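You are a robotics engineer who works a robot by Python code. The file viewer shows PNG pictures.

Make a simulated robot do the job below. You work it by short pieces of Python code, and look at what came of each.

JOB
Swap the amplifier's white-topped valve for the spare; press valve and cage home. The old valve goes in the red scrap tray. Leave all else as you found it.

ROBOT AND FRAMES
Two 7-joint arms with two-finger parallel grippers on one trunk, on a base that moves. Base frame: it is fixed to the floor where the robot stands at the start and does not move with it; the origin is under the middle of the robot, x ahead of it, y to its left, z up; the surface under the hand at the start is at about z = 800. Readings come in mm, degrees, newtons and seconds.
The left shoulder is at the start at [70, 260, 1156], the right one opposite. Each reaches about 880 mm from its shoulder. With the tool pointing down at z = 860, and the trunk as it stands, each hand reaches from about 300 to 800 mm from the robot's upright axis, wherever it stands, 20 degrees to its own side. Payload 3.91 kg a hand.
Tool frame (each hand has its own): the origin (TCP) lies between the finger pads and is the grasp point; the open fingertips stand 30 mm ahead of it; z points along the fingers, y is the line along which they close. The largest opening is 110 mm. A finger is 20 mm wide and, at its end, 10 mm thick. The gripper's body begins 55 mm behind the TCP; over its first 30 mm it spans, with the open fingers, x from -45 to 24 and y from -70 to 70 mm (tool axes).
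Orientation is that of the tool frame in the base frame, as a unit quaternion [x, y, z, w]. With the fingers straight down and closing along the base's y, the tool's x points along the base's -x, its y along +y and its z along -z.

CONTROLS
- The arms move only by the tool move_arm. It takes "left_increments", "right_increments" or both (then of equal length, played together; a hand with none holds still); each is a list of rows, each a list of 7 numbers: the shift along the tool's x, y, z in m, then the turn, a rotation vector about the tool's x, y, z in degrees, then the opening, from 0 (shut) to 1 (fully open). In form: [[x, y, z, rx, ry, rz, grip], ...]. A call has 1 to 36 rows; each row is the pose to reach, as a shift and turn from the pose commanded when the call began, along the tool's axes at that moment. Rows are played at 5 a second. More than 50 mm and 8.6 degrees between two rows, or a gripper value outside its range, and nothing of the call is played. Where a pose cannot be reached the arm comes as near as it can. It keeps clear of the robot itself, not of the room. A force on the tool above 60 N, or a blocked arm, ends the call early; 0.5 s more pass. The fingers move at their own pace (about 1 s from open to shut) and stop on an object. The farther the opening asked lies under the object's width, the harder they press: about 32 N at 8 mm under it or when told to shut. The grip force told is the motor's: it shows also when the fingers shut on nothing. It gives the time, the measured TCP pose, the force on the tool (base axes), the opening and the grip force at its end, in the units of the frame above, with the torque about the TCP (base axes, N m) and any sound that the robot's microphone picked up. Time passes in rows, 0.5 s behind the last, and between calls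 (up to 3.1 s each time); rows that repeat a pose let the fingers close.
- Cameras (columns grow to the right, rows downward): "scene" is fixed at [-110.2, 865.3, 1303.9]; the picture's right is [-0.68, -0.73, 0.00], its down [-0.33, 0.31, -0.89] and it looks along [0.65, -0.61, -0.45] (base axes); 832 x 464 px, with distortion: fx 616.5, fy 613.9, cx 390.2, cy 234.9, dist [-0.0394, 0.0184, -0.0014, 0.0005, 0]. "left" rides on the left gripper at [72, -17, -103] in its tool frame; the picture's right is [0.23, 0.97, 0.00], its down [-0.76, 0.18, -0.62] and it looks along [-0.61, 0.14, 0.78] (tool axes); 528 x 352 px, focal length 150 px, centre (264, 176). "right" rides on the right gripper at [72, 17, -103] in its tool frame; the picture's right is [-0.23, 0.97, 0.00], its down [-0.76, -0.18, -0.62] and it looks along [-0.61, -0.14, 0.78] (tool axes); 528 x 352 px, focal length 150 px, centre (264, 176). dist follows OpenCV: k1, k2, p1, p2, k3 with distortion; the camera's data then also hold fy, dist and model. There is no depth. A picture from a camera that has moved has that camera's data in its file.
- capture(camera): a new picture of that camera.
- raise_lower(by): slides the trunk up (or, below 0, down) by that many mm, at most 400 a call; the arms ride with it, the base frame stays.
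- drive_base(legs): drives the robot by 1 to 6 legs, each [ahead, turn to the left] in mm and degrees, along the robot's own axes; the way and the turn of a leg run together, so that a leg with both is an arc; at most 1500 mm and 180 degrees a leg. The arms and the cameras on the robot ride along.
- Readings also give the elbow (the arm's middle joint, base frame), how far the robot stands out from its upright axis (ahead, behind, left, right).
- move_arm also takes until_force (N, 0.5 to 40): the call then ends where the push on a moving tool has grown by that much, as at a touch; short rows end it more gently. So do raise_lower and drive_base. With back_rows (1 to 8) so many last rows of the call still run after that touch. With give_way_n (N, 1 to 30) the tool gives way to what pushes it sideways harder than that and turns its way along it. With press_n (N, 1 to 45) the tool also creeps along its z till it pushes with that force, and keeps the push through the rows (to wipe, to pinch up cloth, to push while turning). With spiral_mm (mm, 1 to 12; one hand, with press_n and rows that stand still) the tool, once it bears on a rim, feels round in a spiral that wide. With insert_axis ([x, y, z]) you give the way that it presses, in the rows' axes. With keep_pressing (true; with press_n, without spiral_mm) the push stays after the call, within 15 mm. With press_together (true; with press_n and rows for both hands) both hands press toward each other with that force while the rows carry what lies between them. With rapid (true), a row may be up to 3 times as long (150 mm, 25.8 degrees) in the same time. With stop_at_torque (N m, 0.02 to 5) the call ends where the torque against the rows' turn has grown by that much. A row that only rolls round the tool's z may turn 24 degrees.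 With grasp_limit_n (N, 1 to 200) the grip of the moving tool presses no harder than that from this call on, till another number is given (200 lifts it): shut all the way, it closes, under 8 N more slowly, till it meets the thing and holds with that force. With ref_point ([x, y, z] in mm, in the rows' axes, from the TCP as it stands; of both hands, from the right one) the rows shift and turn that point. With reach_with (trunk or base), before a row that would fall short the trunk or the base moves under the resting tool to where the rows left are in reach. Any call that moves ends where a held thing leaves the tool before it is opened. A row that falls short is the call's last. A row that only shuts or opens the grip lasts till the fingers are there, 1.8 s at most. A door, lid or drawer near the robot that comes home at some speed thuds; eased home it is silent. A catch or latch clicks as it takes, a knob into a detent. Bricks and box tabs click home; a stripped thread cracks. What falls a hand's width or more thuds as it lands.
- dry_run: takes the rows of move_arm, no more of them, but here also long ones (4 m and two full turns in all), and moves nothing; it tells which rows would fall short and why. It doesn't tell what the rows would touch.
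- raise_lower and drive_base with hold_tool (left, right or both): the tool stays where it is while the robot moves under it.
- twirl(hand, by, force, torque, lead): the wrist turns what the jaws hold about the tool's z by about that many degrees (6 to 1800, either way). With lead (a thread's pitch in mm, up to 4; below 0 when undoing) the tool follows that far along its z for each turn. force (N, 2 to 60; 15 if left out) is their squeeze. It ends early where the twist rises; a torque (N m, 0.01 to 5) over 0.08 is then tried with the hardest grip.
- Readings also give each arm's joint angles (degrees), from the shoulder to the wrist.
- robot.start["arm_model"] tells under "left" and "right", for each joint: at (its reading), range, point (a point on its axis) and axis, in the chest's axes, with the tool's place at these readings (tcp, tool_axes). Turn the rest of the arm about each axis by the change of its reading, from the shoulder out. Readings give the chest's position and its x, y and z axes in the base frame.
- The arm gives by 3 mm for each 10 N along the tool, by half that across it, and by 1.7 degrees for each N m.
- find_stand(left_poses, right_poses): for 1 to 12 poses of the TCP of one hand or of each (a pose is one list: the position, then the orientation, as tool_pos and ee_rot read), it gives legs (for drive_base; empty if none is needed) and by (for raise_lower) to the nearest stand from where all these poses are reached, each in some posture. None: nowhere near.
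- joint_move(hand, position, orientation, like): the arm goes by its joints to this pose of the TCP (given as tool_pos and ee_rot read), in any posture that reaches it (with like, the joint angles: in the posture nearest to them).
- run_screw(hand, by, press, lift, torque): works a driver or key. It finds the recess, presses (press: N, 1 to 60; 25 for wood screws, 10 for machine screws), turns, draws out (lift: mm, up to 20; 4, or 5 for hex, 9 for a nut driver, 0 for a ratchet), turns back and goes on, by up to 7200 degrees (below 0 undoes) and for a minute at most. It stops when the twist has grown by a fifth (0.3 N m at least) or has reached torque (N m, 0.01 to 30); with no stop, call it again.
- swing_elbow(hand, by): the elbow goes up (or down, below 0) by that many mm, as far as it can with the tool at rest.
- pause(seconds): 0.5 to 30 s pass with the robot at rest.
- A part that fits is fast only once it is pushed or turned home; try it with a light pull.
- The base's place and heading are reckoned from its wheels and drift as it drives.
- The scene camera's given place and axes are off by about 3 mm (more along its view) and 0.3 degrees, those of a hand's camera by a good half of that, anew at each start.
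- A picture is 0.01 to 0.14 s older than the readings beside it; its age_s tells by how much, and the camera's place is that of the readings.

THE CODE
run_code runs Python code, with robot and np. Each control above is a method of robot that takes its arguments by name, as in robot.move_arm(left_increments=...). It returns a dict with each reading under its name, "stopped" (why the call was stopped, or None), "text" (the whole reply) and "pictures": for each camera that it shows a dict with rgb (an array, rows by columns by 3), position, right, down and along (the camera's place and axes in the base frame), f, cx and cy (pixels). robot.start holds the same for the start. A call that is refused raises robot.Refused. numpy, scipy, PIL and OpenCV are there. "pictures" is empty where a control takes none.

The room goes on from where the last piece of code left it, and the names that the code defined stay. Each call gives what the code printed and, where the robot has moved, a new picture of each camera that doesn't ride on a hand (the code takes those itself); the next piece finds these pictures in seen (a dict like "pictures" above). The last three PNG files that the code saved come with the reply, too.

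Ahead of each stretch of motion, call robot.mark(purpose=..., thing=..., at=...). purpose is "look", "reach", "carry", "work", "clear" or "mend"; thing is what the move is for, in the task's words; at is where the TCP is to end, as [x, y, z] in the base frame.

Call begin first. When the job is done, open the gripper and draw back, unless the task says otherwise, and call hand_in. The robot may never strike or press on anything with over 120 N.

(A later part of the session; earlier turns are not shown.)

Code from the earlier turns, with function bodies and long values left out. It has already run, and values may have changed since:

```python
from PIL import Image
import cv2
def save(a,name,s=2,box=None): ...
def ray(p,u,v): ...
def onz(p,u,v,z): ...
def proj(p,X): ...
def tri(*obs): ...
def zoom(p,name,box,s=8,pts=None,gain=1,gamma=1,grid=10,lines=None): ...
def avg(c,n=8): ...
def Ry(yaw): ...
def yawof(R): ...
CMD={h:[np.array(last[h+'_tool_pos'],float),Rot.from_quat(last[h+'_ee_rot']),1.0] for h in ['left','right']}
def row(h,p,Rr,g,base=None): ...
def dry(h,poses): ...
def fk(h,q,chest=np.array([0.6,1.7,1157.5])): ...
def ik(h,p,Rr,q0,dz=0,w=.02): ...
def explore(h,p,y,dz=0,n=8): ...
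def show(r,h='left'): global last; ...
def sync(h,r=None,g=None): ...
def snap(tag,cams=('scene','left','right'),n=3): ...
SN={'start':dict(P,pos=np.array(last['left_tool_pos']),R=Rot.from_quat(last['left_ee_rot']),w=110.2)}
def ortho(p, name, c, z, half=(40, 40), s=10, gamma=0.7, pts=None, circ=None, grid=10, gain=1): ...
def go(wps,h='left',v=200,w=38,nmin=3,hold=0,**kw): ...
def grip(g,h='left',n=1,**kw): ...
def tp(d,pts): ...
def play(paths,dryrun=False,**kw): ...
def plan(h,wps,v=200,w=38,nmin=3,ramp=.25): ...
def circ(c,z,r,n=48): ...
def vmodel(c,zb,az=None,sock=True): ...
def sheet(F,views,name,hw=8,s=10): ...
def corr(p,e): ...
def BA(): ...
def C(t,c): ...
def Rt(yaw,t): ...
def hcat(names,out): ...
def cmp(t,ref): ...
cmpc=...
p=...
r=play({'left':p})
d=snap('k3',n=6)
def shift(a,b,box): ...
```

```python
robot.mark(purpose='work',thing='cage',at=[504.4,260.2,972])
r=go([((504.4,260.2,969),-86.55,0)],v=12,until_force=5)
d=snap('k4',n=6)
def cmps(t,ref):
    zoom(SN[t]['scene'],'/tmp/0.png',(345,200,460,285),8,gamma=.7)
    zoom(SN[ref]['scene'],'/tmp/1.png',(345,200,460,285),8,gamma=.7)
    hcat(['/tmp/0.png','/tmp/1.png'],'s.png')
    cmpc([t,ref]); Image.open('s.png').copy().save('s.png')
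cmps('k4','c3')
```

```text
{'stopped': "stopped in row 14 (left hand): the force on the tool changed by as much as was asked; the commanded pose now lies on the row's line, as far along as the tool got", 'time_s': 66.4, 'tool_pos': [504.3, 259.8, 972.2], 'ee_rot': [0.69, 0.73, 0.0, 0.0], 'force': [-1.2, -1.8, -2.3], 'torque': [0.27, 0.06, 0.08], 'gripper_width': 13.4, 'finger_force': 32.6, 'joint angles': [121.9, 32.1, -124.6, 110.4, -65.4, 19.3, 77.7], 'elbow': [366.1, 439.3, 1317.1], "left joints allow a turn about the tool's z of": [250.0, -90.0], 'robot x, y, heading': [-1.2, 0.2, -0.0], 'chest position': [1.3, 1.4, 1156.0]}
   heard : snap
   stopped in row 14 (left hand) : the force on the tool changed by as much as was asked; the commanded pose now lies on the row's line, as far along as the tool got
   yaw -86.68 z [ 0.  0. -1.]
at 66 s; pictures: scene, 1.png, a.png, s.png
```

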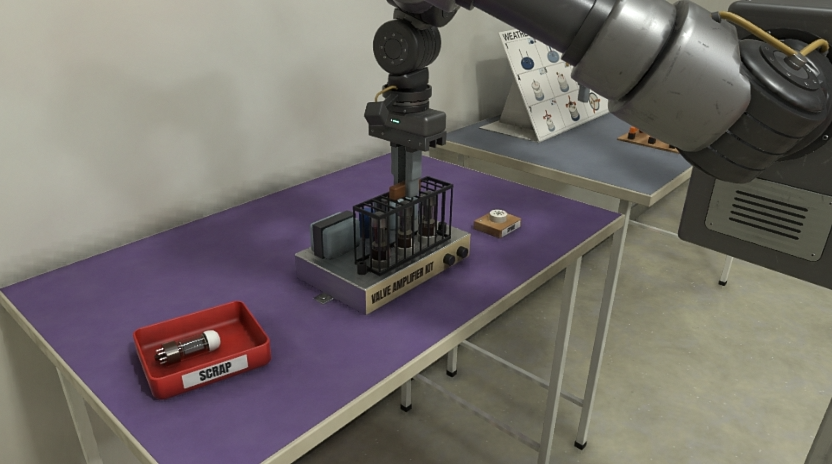

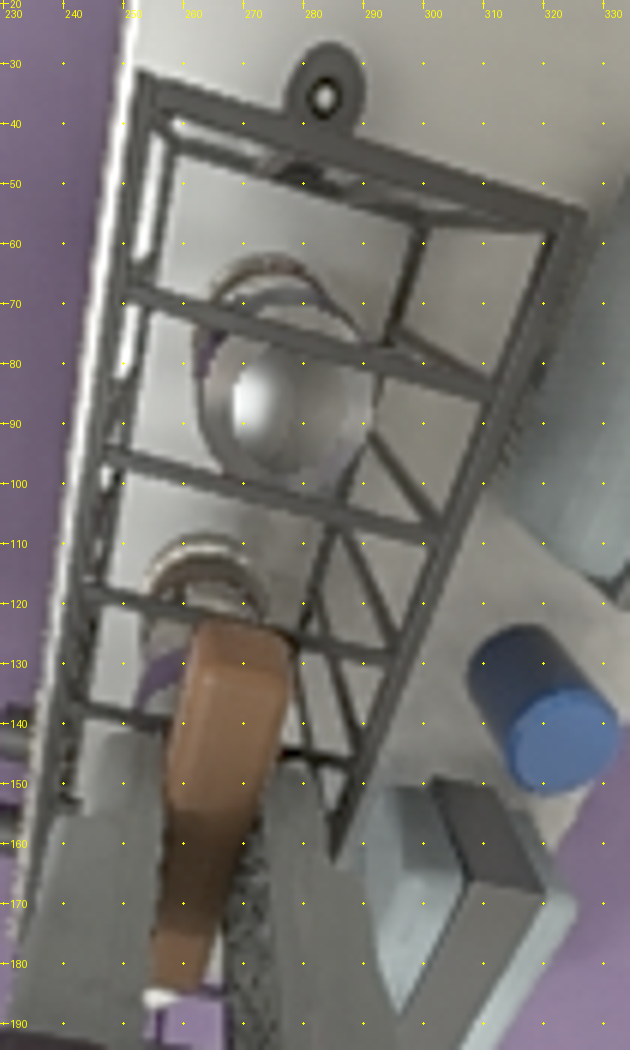

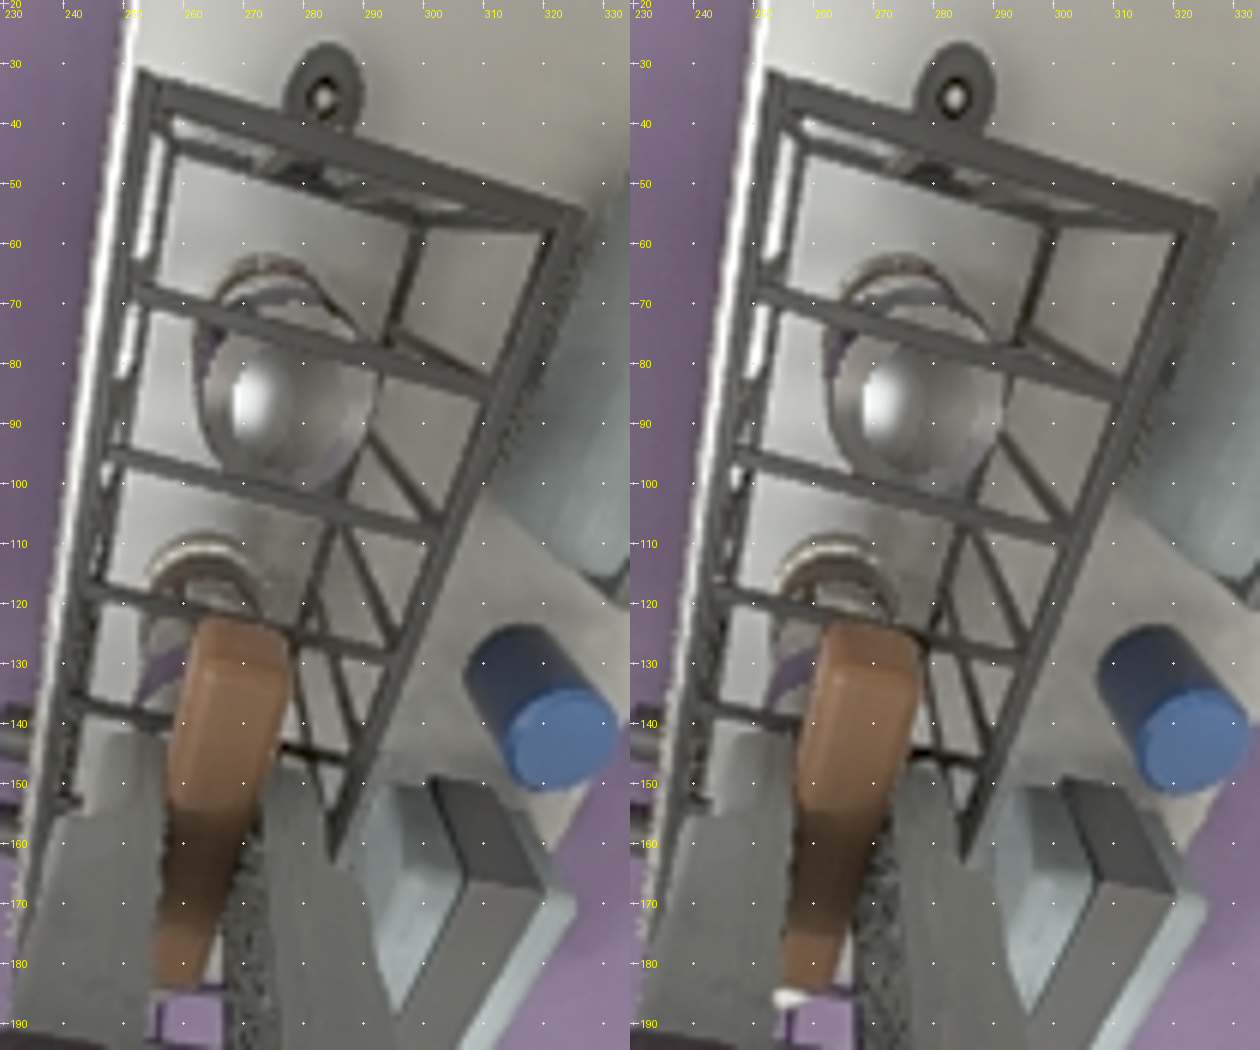

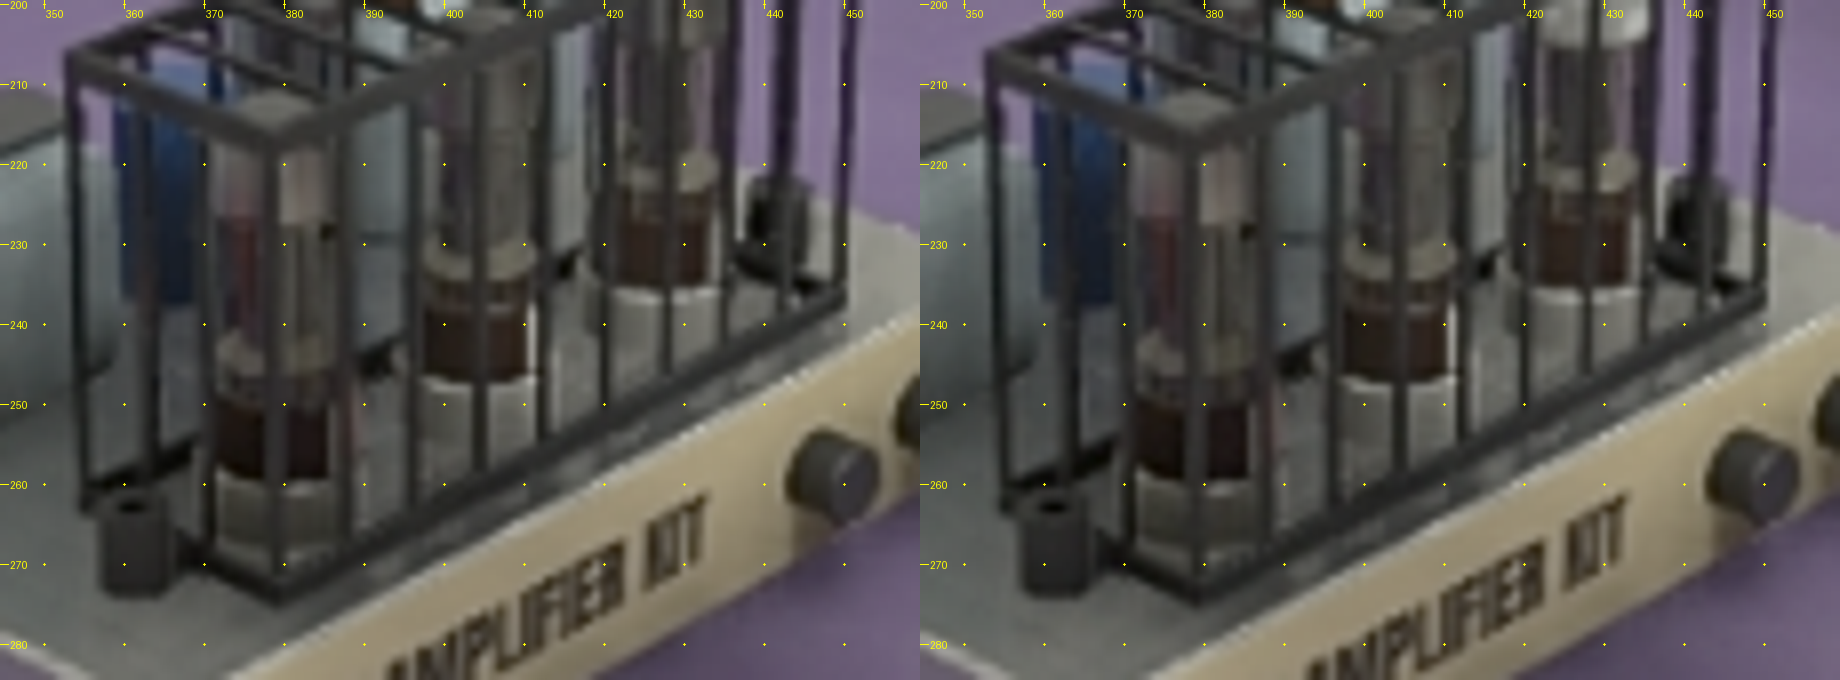

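```python
z0=CMD['left'][0][2];print(z0)
robot.mark(purpose='work',thing='cage',at=[504.3,260,972])
r=go([((504.3,260,z0-9),-86.55,0)],v=10,until_force=25)
d=snap('k5',n=4)
if not r['stopped']:
    r=go([((504.3,260,z0+1.3),-86.55,0)],v=14,hold=1)
    d=snap('k6',n=6)
    for n,c,b in [('sleeveL','scene',(352,255,385,278)),('sleeveR','scene',(436,215,456,242)),('topR','scene',(436,174,458,195)),('topL','scene',(348,198,370,218))]:
        print(n,shift(d[c],SN['c3'][c],b),shift(d[c],SN['k5'][c],b))
    cmps('k6','c3')
```

```text
972.203244566881
{'stopped': None, 'time_s': 68.2, 'tool_pos': [504.3, 259.8, 972.2], 'ee_rot': [0.69, 0.73, 0.0, 0.0], 'force': [0.7, 3.2, 18.5], 'torque': [0.12, 0.12, 0.03], 'gripper_width': 13.4, 'finger_force': 31.3, 'joint angles': [121.6, 32.1, -124.5, 110.2, -65.5, 19.1, 77.6], 'elbow': [363.1, 440.3, 1313.6], "left joints allow a turn about the tool's z of": [250.0, -90.0], 'robot x, y, heading': [-1.2, 0.2, -0.0], 'chest position': [-0.7, -1.4, 1156.2]}
   yaw -86.6 z [ 2.8e-03  1.0e-04 -1.0e+00]
{'stopped': None, 'time_s': 69.8, 'tool_pos': [504.3, 259.8, 972.2], 'ee_rot': [0.69, 0.73, 0.0, 0.0], 'force': [-1.4, -1.9, -5.5], 'torque': [0.2, 0.0, 0.06], 'gripper_width': 13.4, 'finger_force': 31.9, 'joint angles': [121.7, 32.2, -124.3, 110.5, -65.7, 19.2, 77.8], 'elbow': [361.4, 438.7, 1316.8], "left joints allow a turn about the tool's z of": [250.0, -90.0], 'robot x, y, heading': [-1.2, 0.2, -0.0], 'chest position': [0.3, -0.7, 1155.5]}
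   yaw -86.6 z [ 0.  0. -1.]
sleeveL (array([-0.03, -0.01], dtype=float32), 0.999) (array([ 0.01, -0.  ], dtype=float32), 1.0)
sleeveR (array([0.02, 0.04], dtype=float32), 0.998) (array([-0.01, -0.02], dtype=float32), 1.0)
topR (array([ 0.07, -0.  ], dtype=float32), 0.985) (array([-0.03, -0.01], dtype=float32), 1.0)
topL (array([-0.01,  0.02], dtype=float32), 0.999) (array([-0.02,  0.01], dtype=float32), 1.0)
at 70 s; pictures: scene, 1.png, a.png, s.png
```

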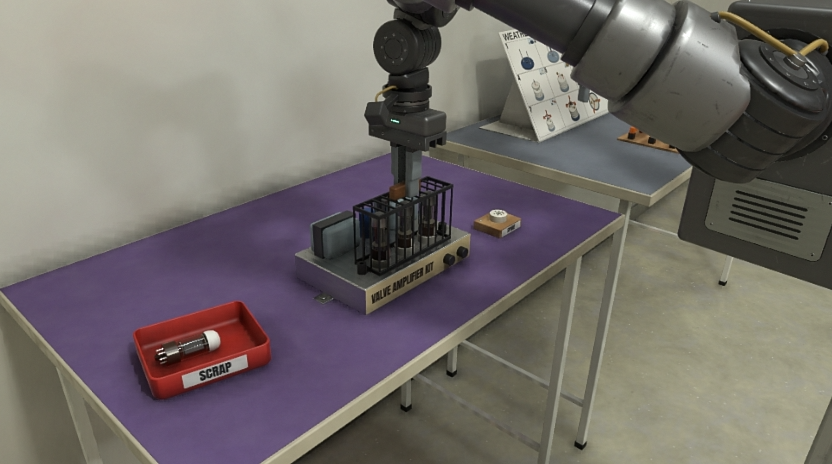

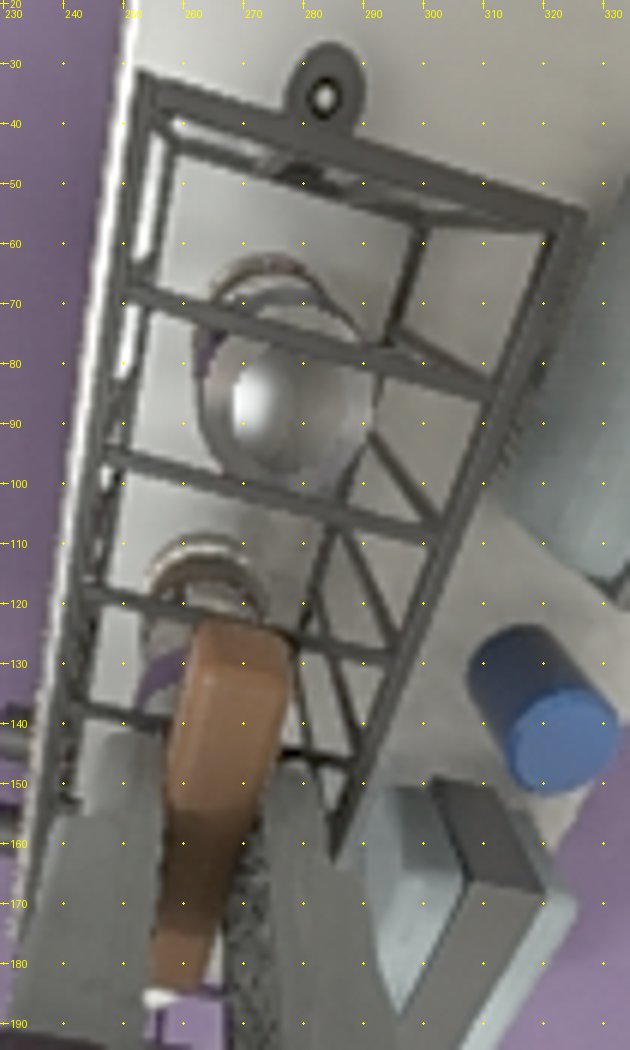

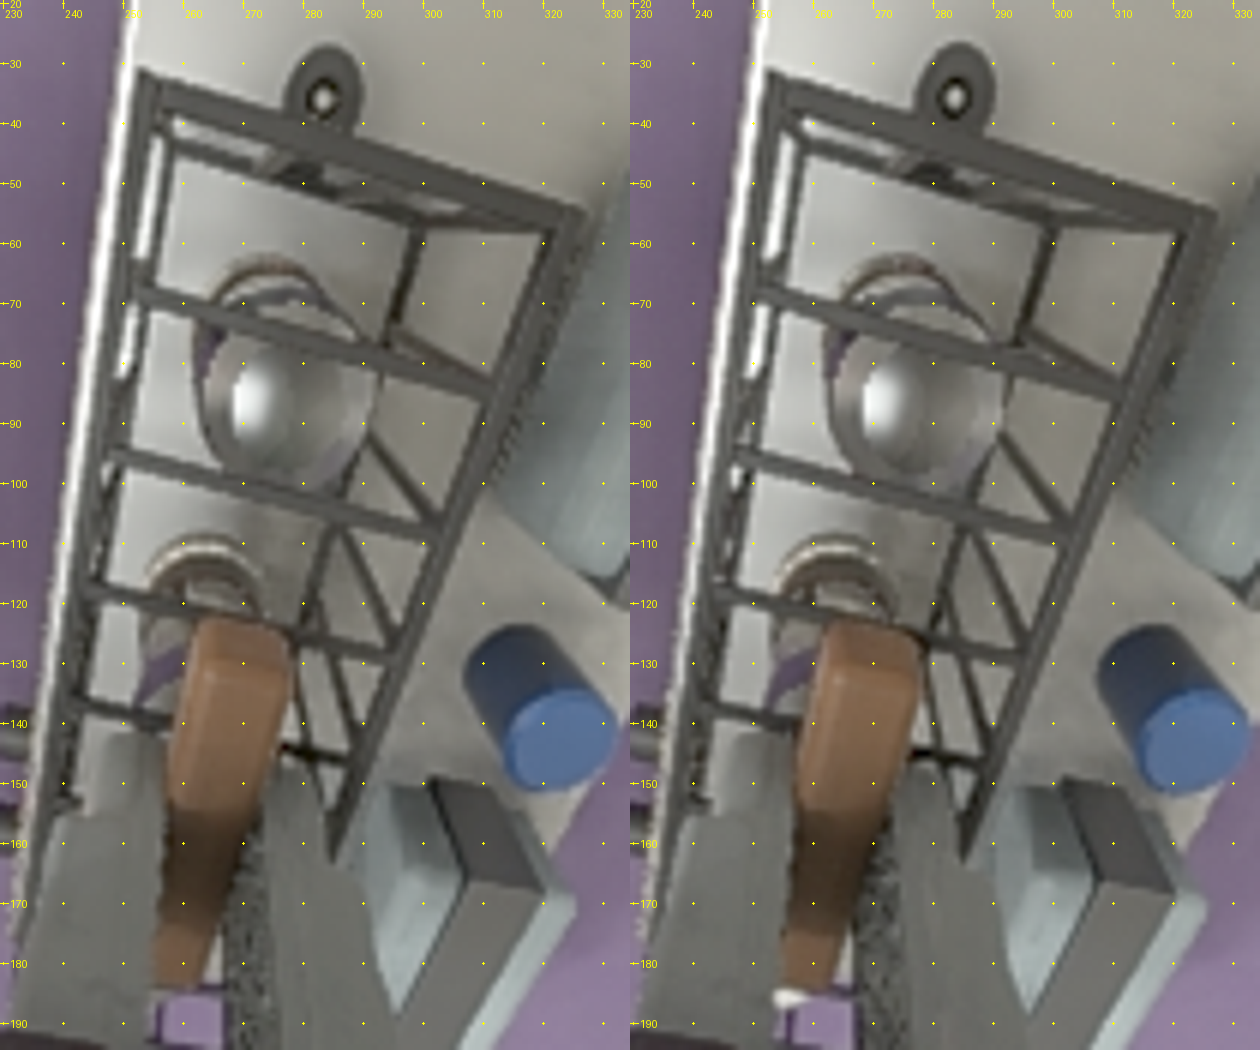

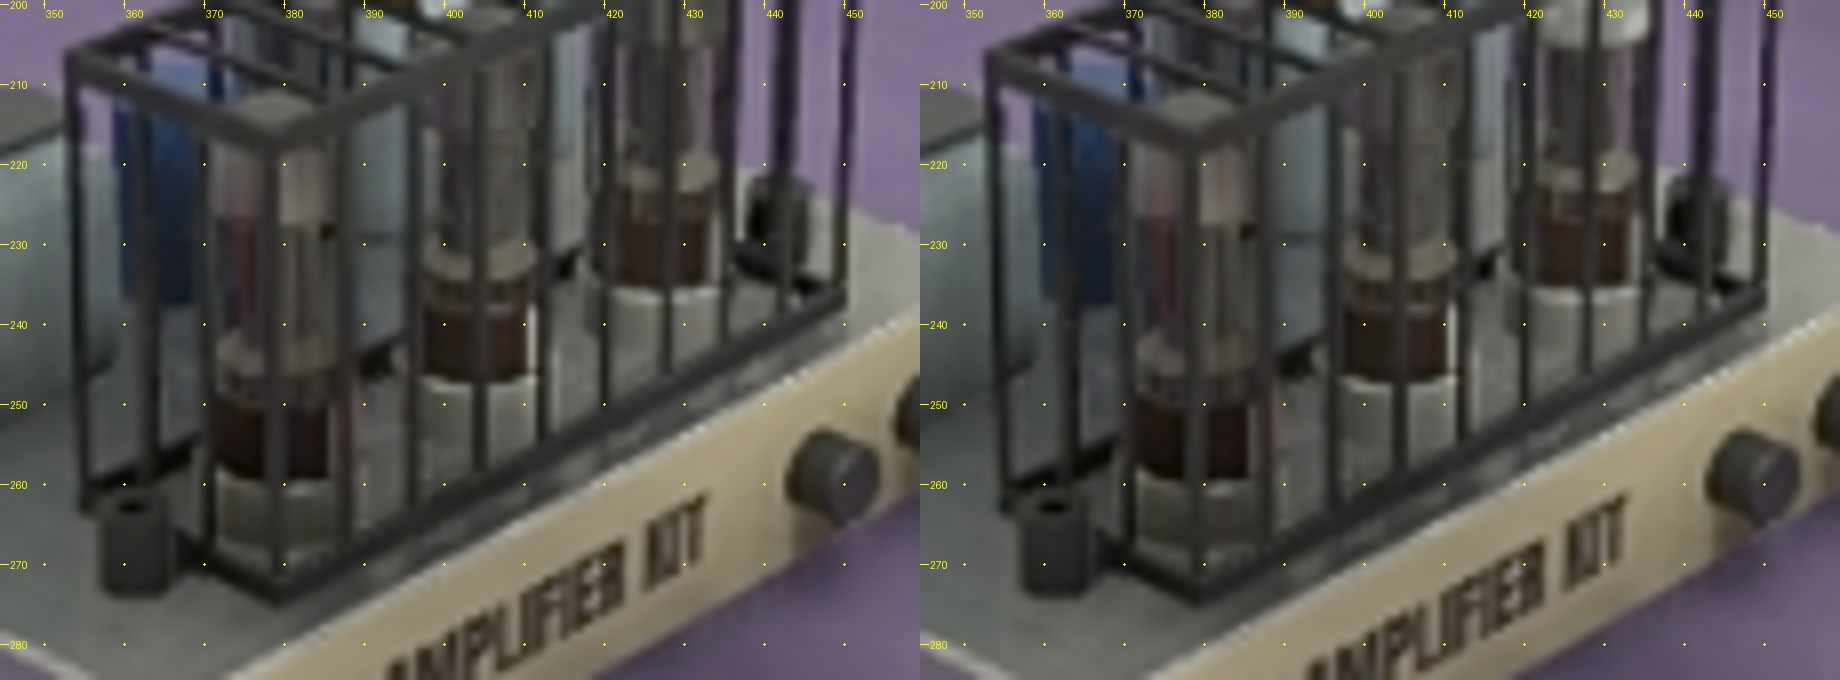

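```python
robot.mark(purpose='clear',thing='cage',at=[480,290,1110])
r=grip(.3)
r=go([((504.3,260,1020),-86.55,.55,100),((480,290,1110),-86.55,1,150)])
d=snap('end',n=6)
zoom(d['scene'],'/tmp/0.png',(110,150,540,410),3,gamma=.75,grid=0)
df=np.abs(d['scene']['rgb'].astype(int)-SN['start']['scene']['rgb']).clip(0,85).astype(np.uint8)*3
zoom(df,'a.png',(110,150,540,410),3,grid=0)
zoom(d['scene'],'s.png',(340,160,480,290),8,gamma=.7,grid=0)
```

```text
{'stopped': None, 'time_s': 71.5, 'tool_pos': [504.7, 259.8, 972.2], 'ee_rot': [0.69, 0.73, 0.0, 0.0], 'force': [-0.1, 0.3, 1.0], 'mean force': [-0.46, -0.04, -0.61], 'torque': [0.0, 0.01, -0.02], 'gripper_width': 33.5, 'finger_force': 0.1, 'joint angles': [121.7, 32.2, -124.3, 110.3, -65.7, 19.2, 77.6], 'elbow': [361.4, 438.7, 1316.8], "left joints allow a turn about the tool's z of": [250.0, -90.0], 'robot x, y, heading': [-1.2, 0.2, -0.0], 'chest position': [-0.0, -0.8, 1155.7]}
   right_mean force : [0.03, 0.31, -0.21]
   yaw -86.6 z [ 0.  0. -1.]
{'stopped': None, 'time_s': 73.7, 'tool_pos': [480.5, 289.8, 1111.9], 'ee_rot': [0.69, 0.73, 0.0, 0.0], 'force': [0.0, -0.5, -0.5], 'torque': [0.01, 0.01, 0.01], 'gripper_width': 107.7, 'finger_force': 0.0, 'joint angles': [141.1, 34.1, -126.3, 109.3, -72.8, 36.9, 70.8], 'elbow': [291.7, 449.8, 1401.0], "left joints allow a turn about the tool's z of": [240.0, -100.0], 'robot x, y, heading': [-1.2, 0.2, -0.0], 'chest position': [0.2, -0.5, 1155.7]}
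   yaw -86.68 z [ 0.0044 -0.0041 -1.    ]
at 74 s; pictures: scene, 0.png, a.png, s.png
```

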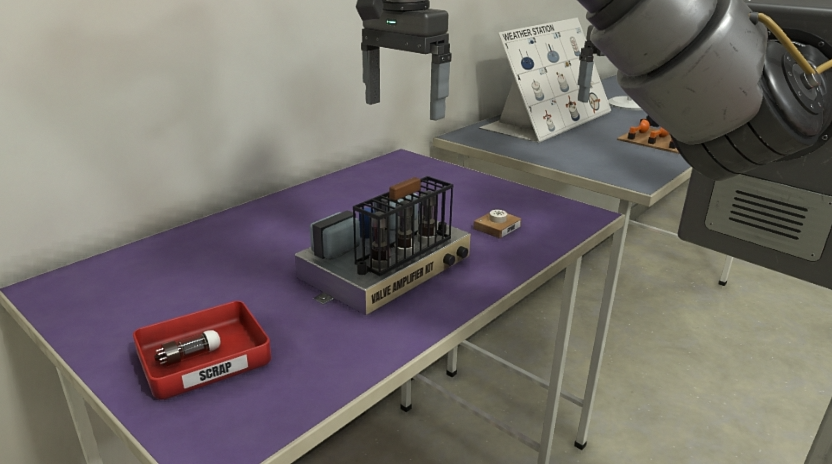

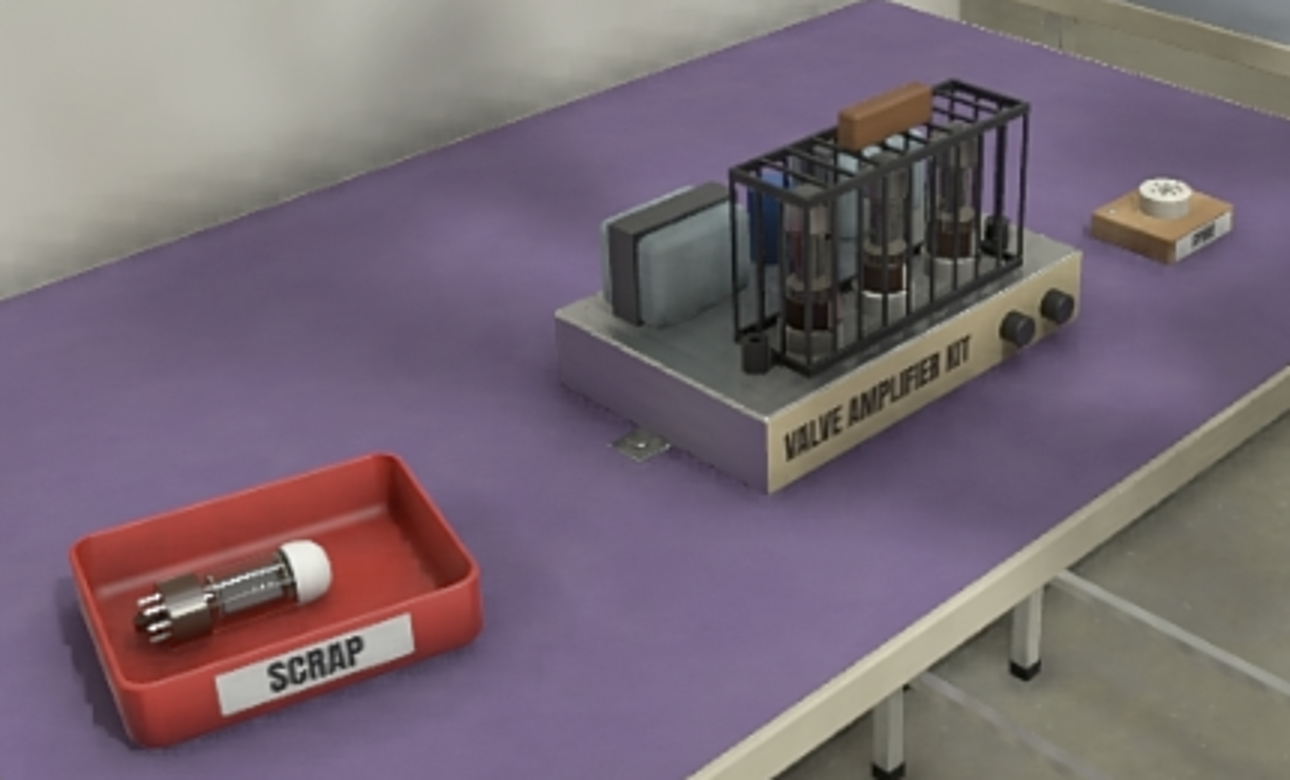

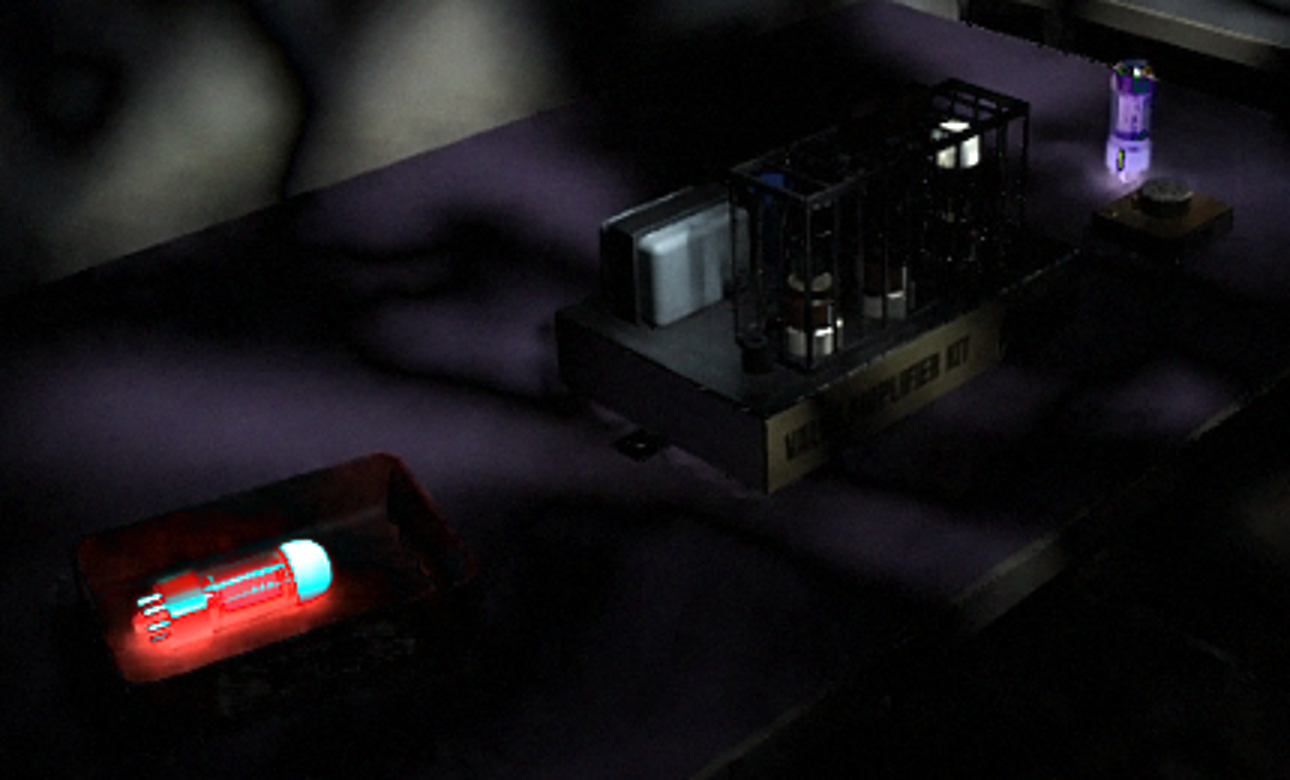

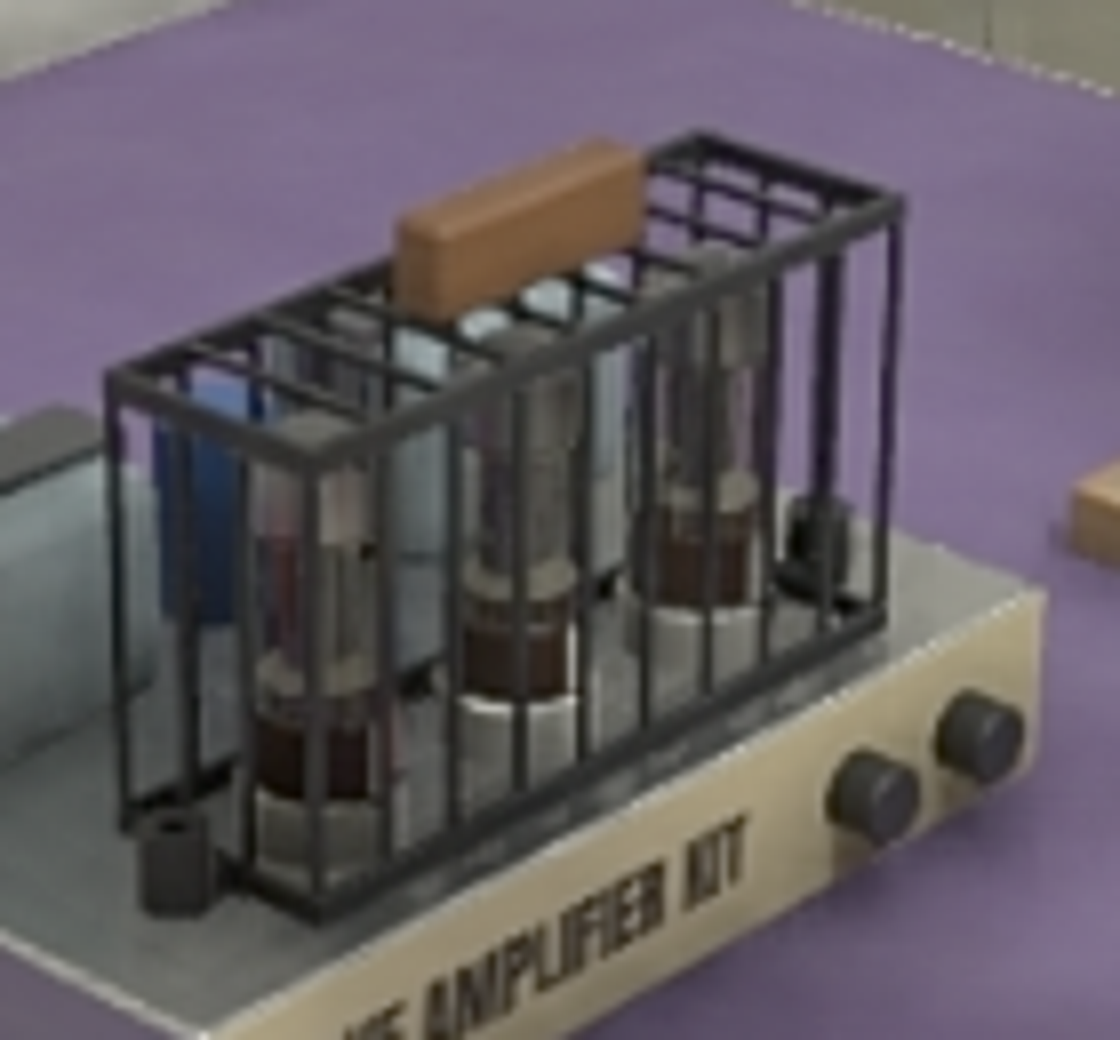

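Request:
hand_in()

```text
Handed in.
```

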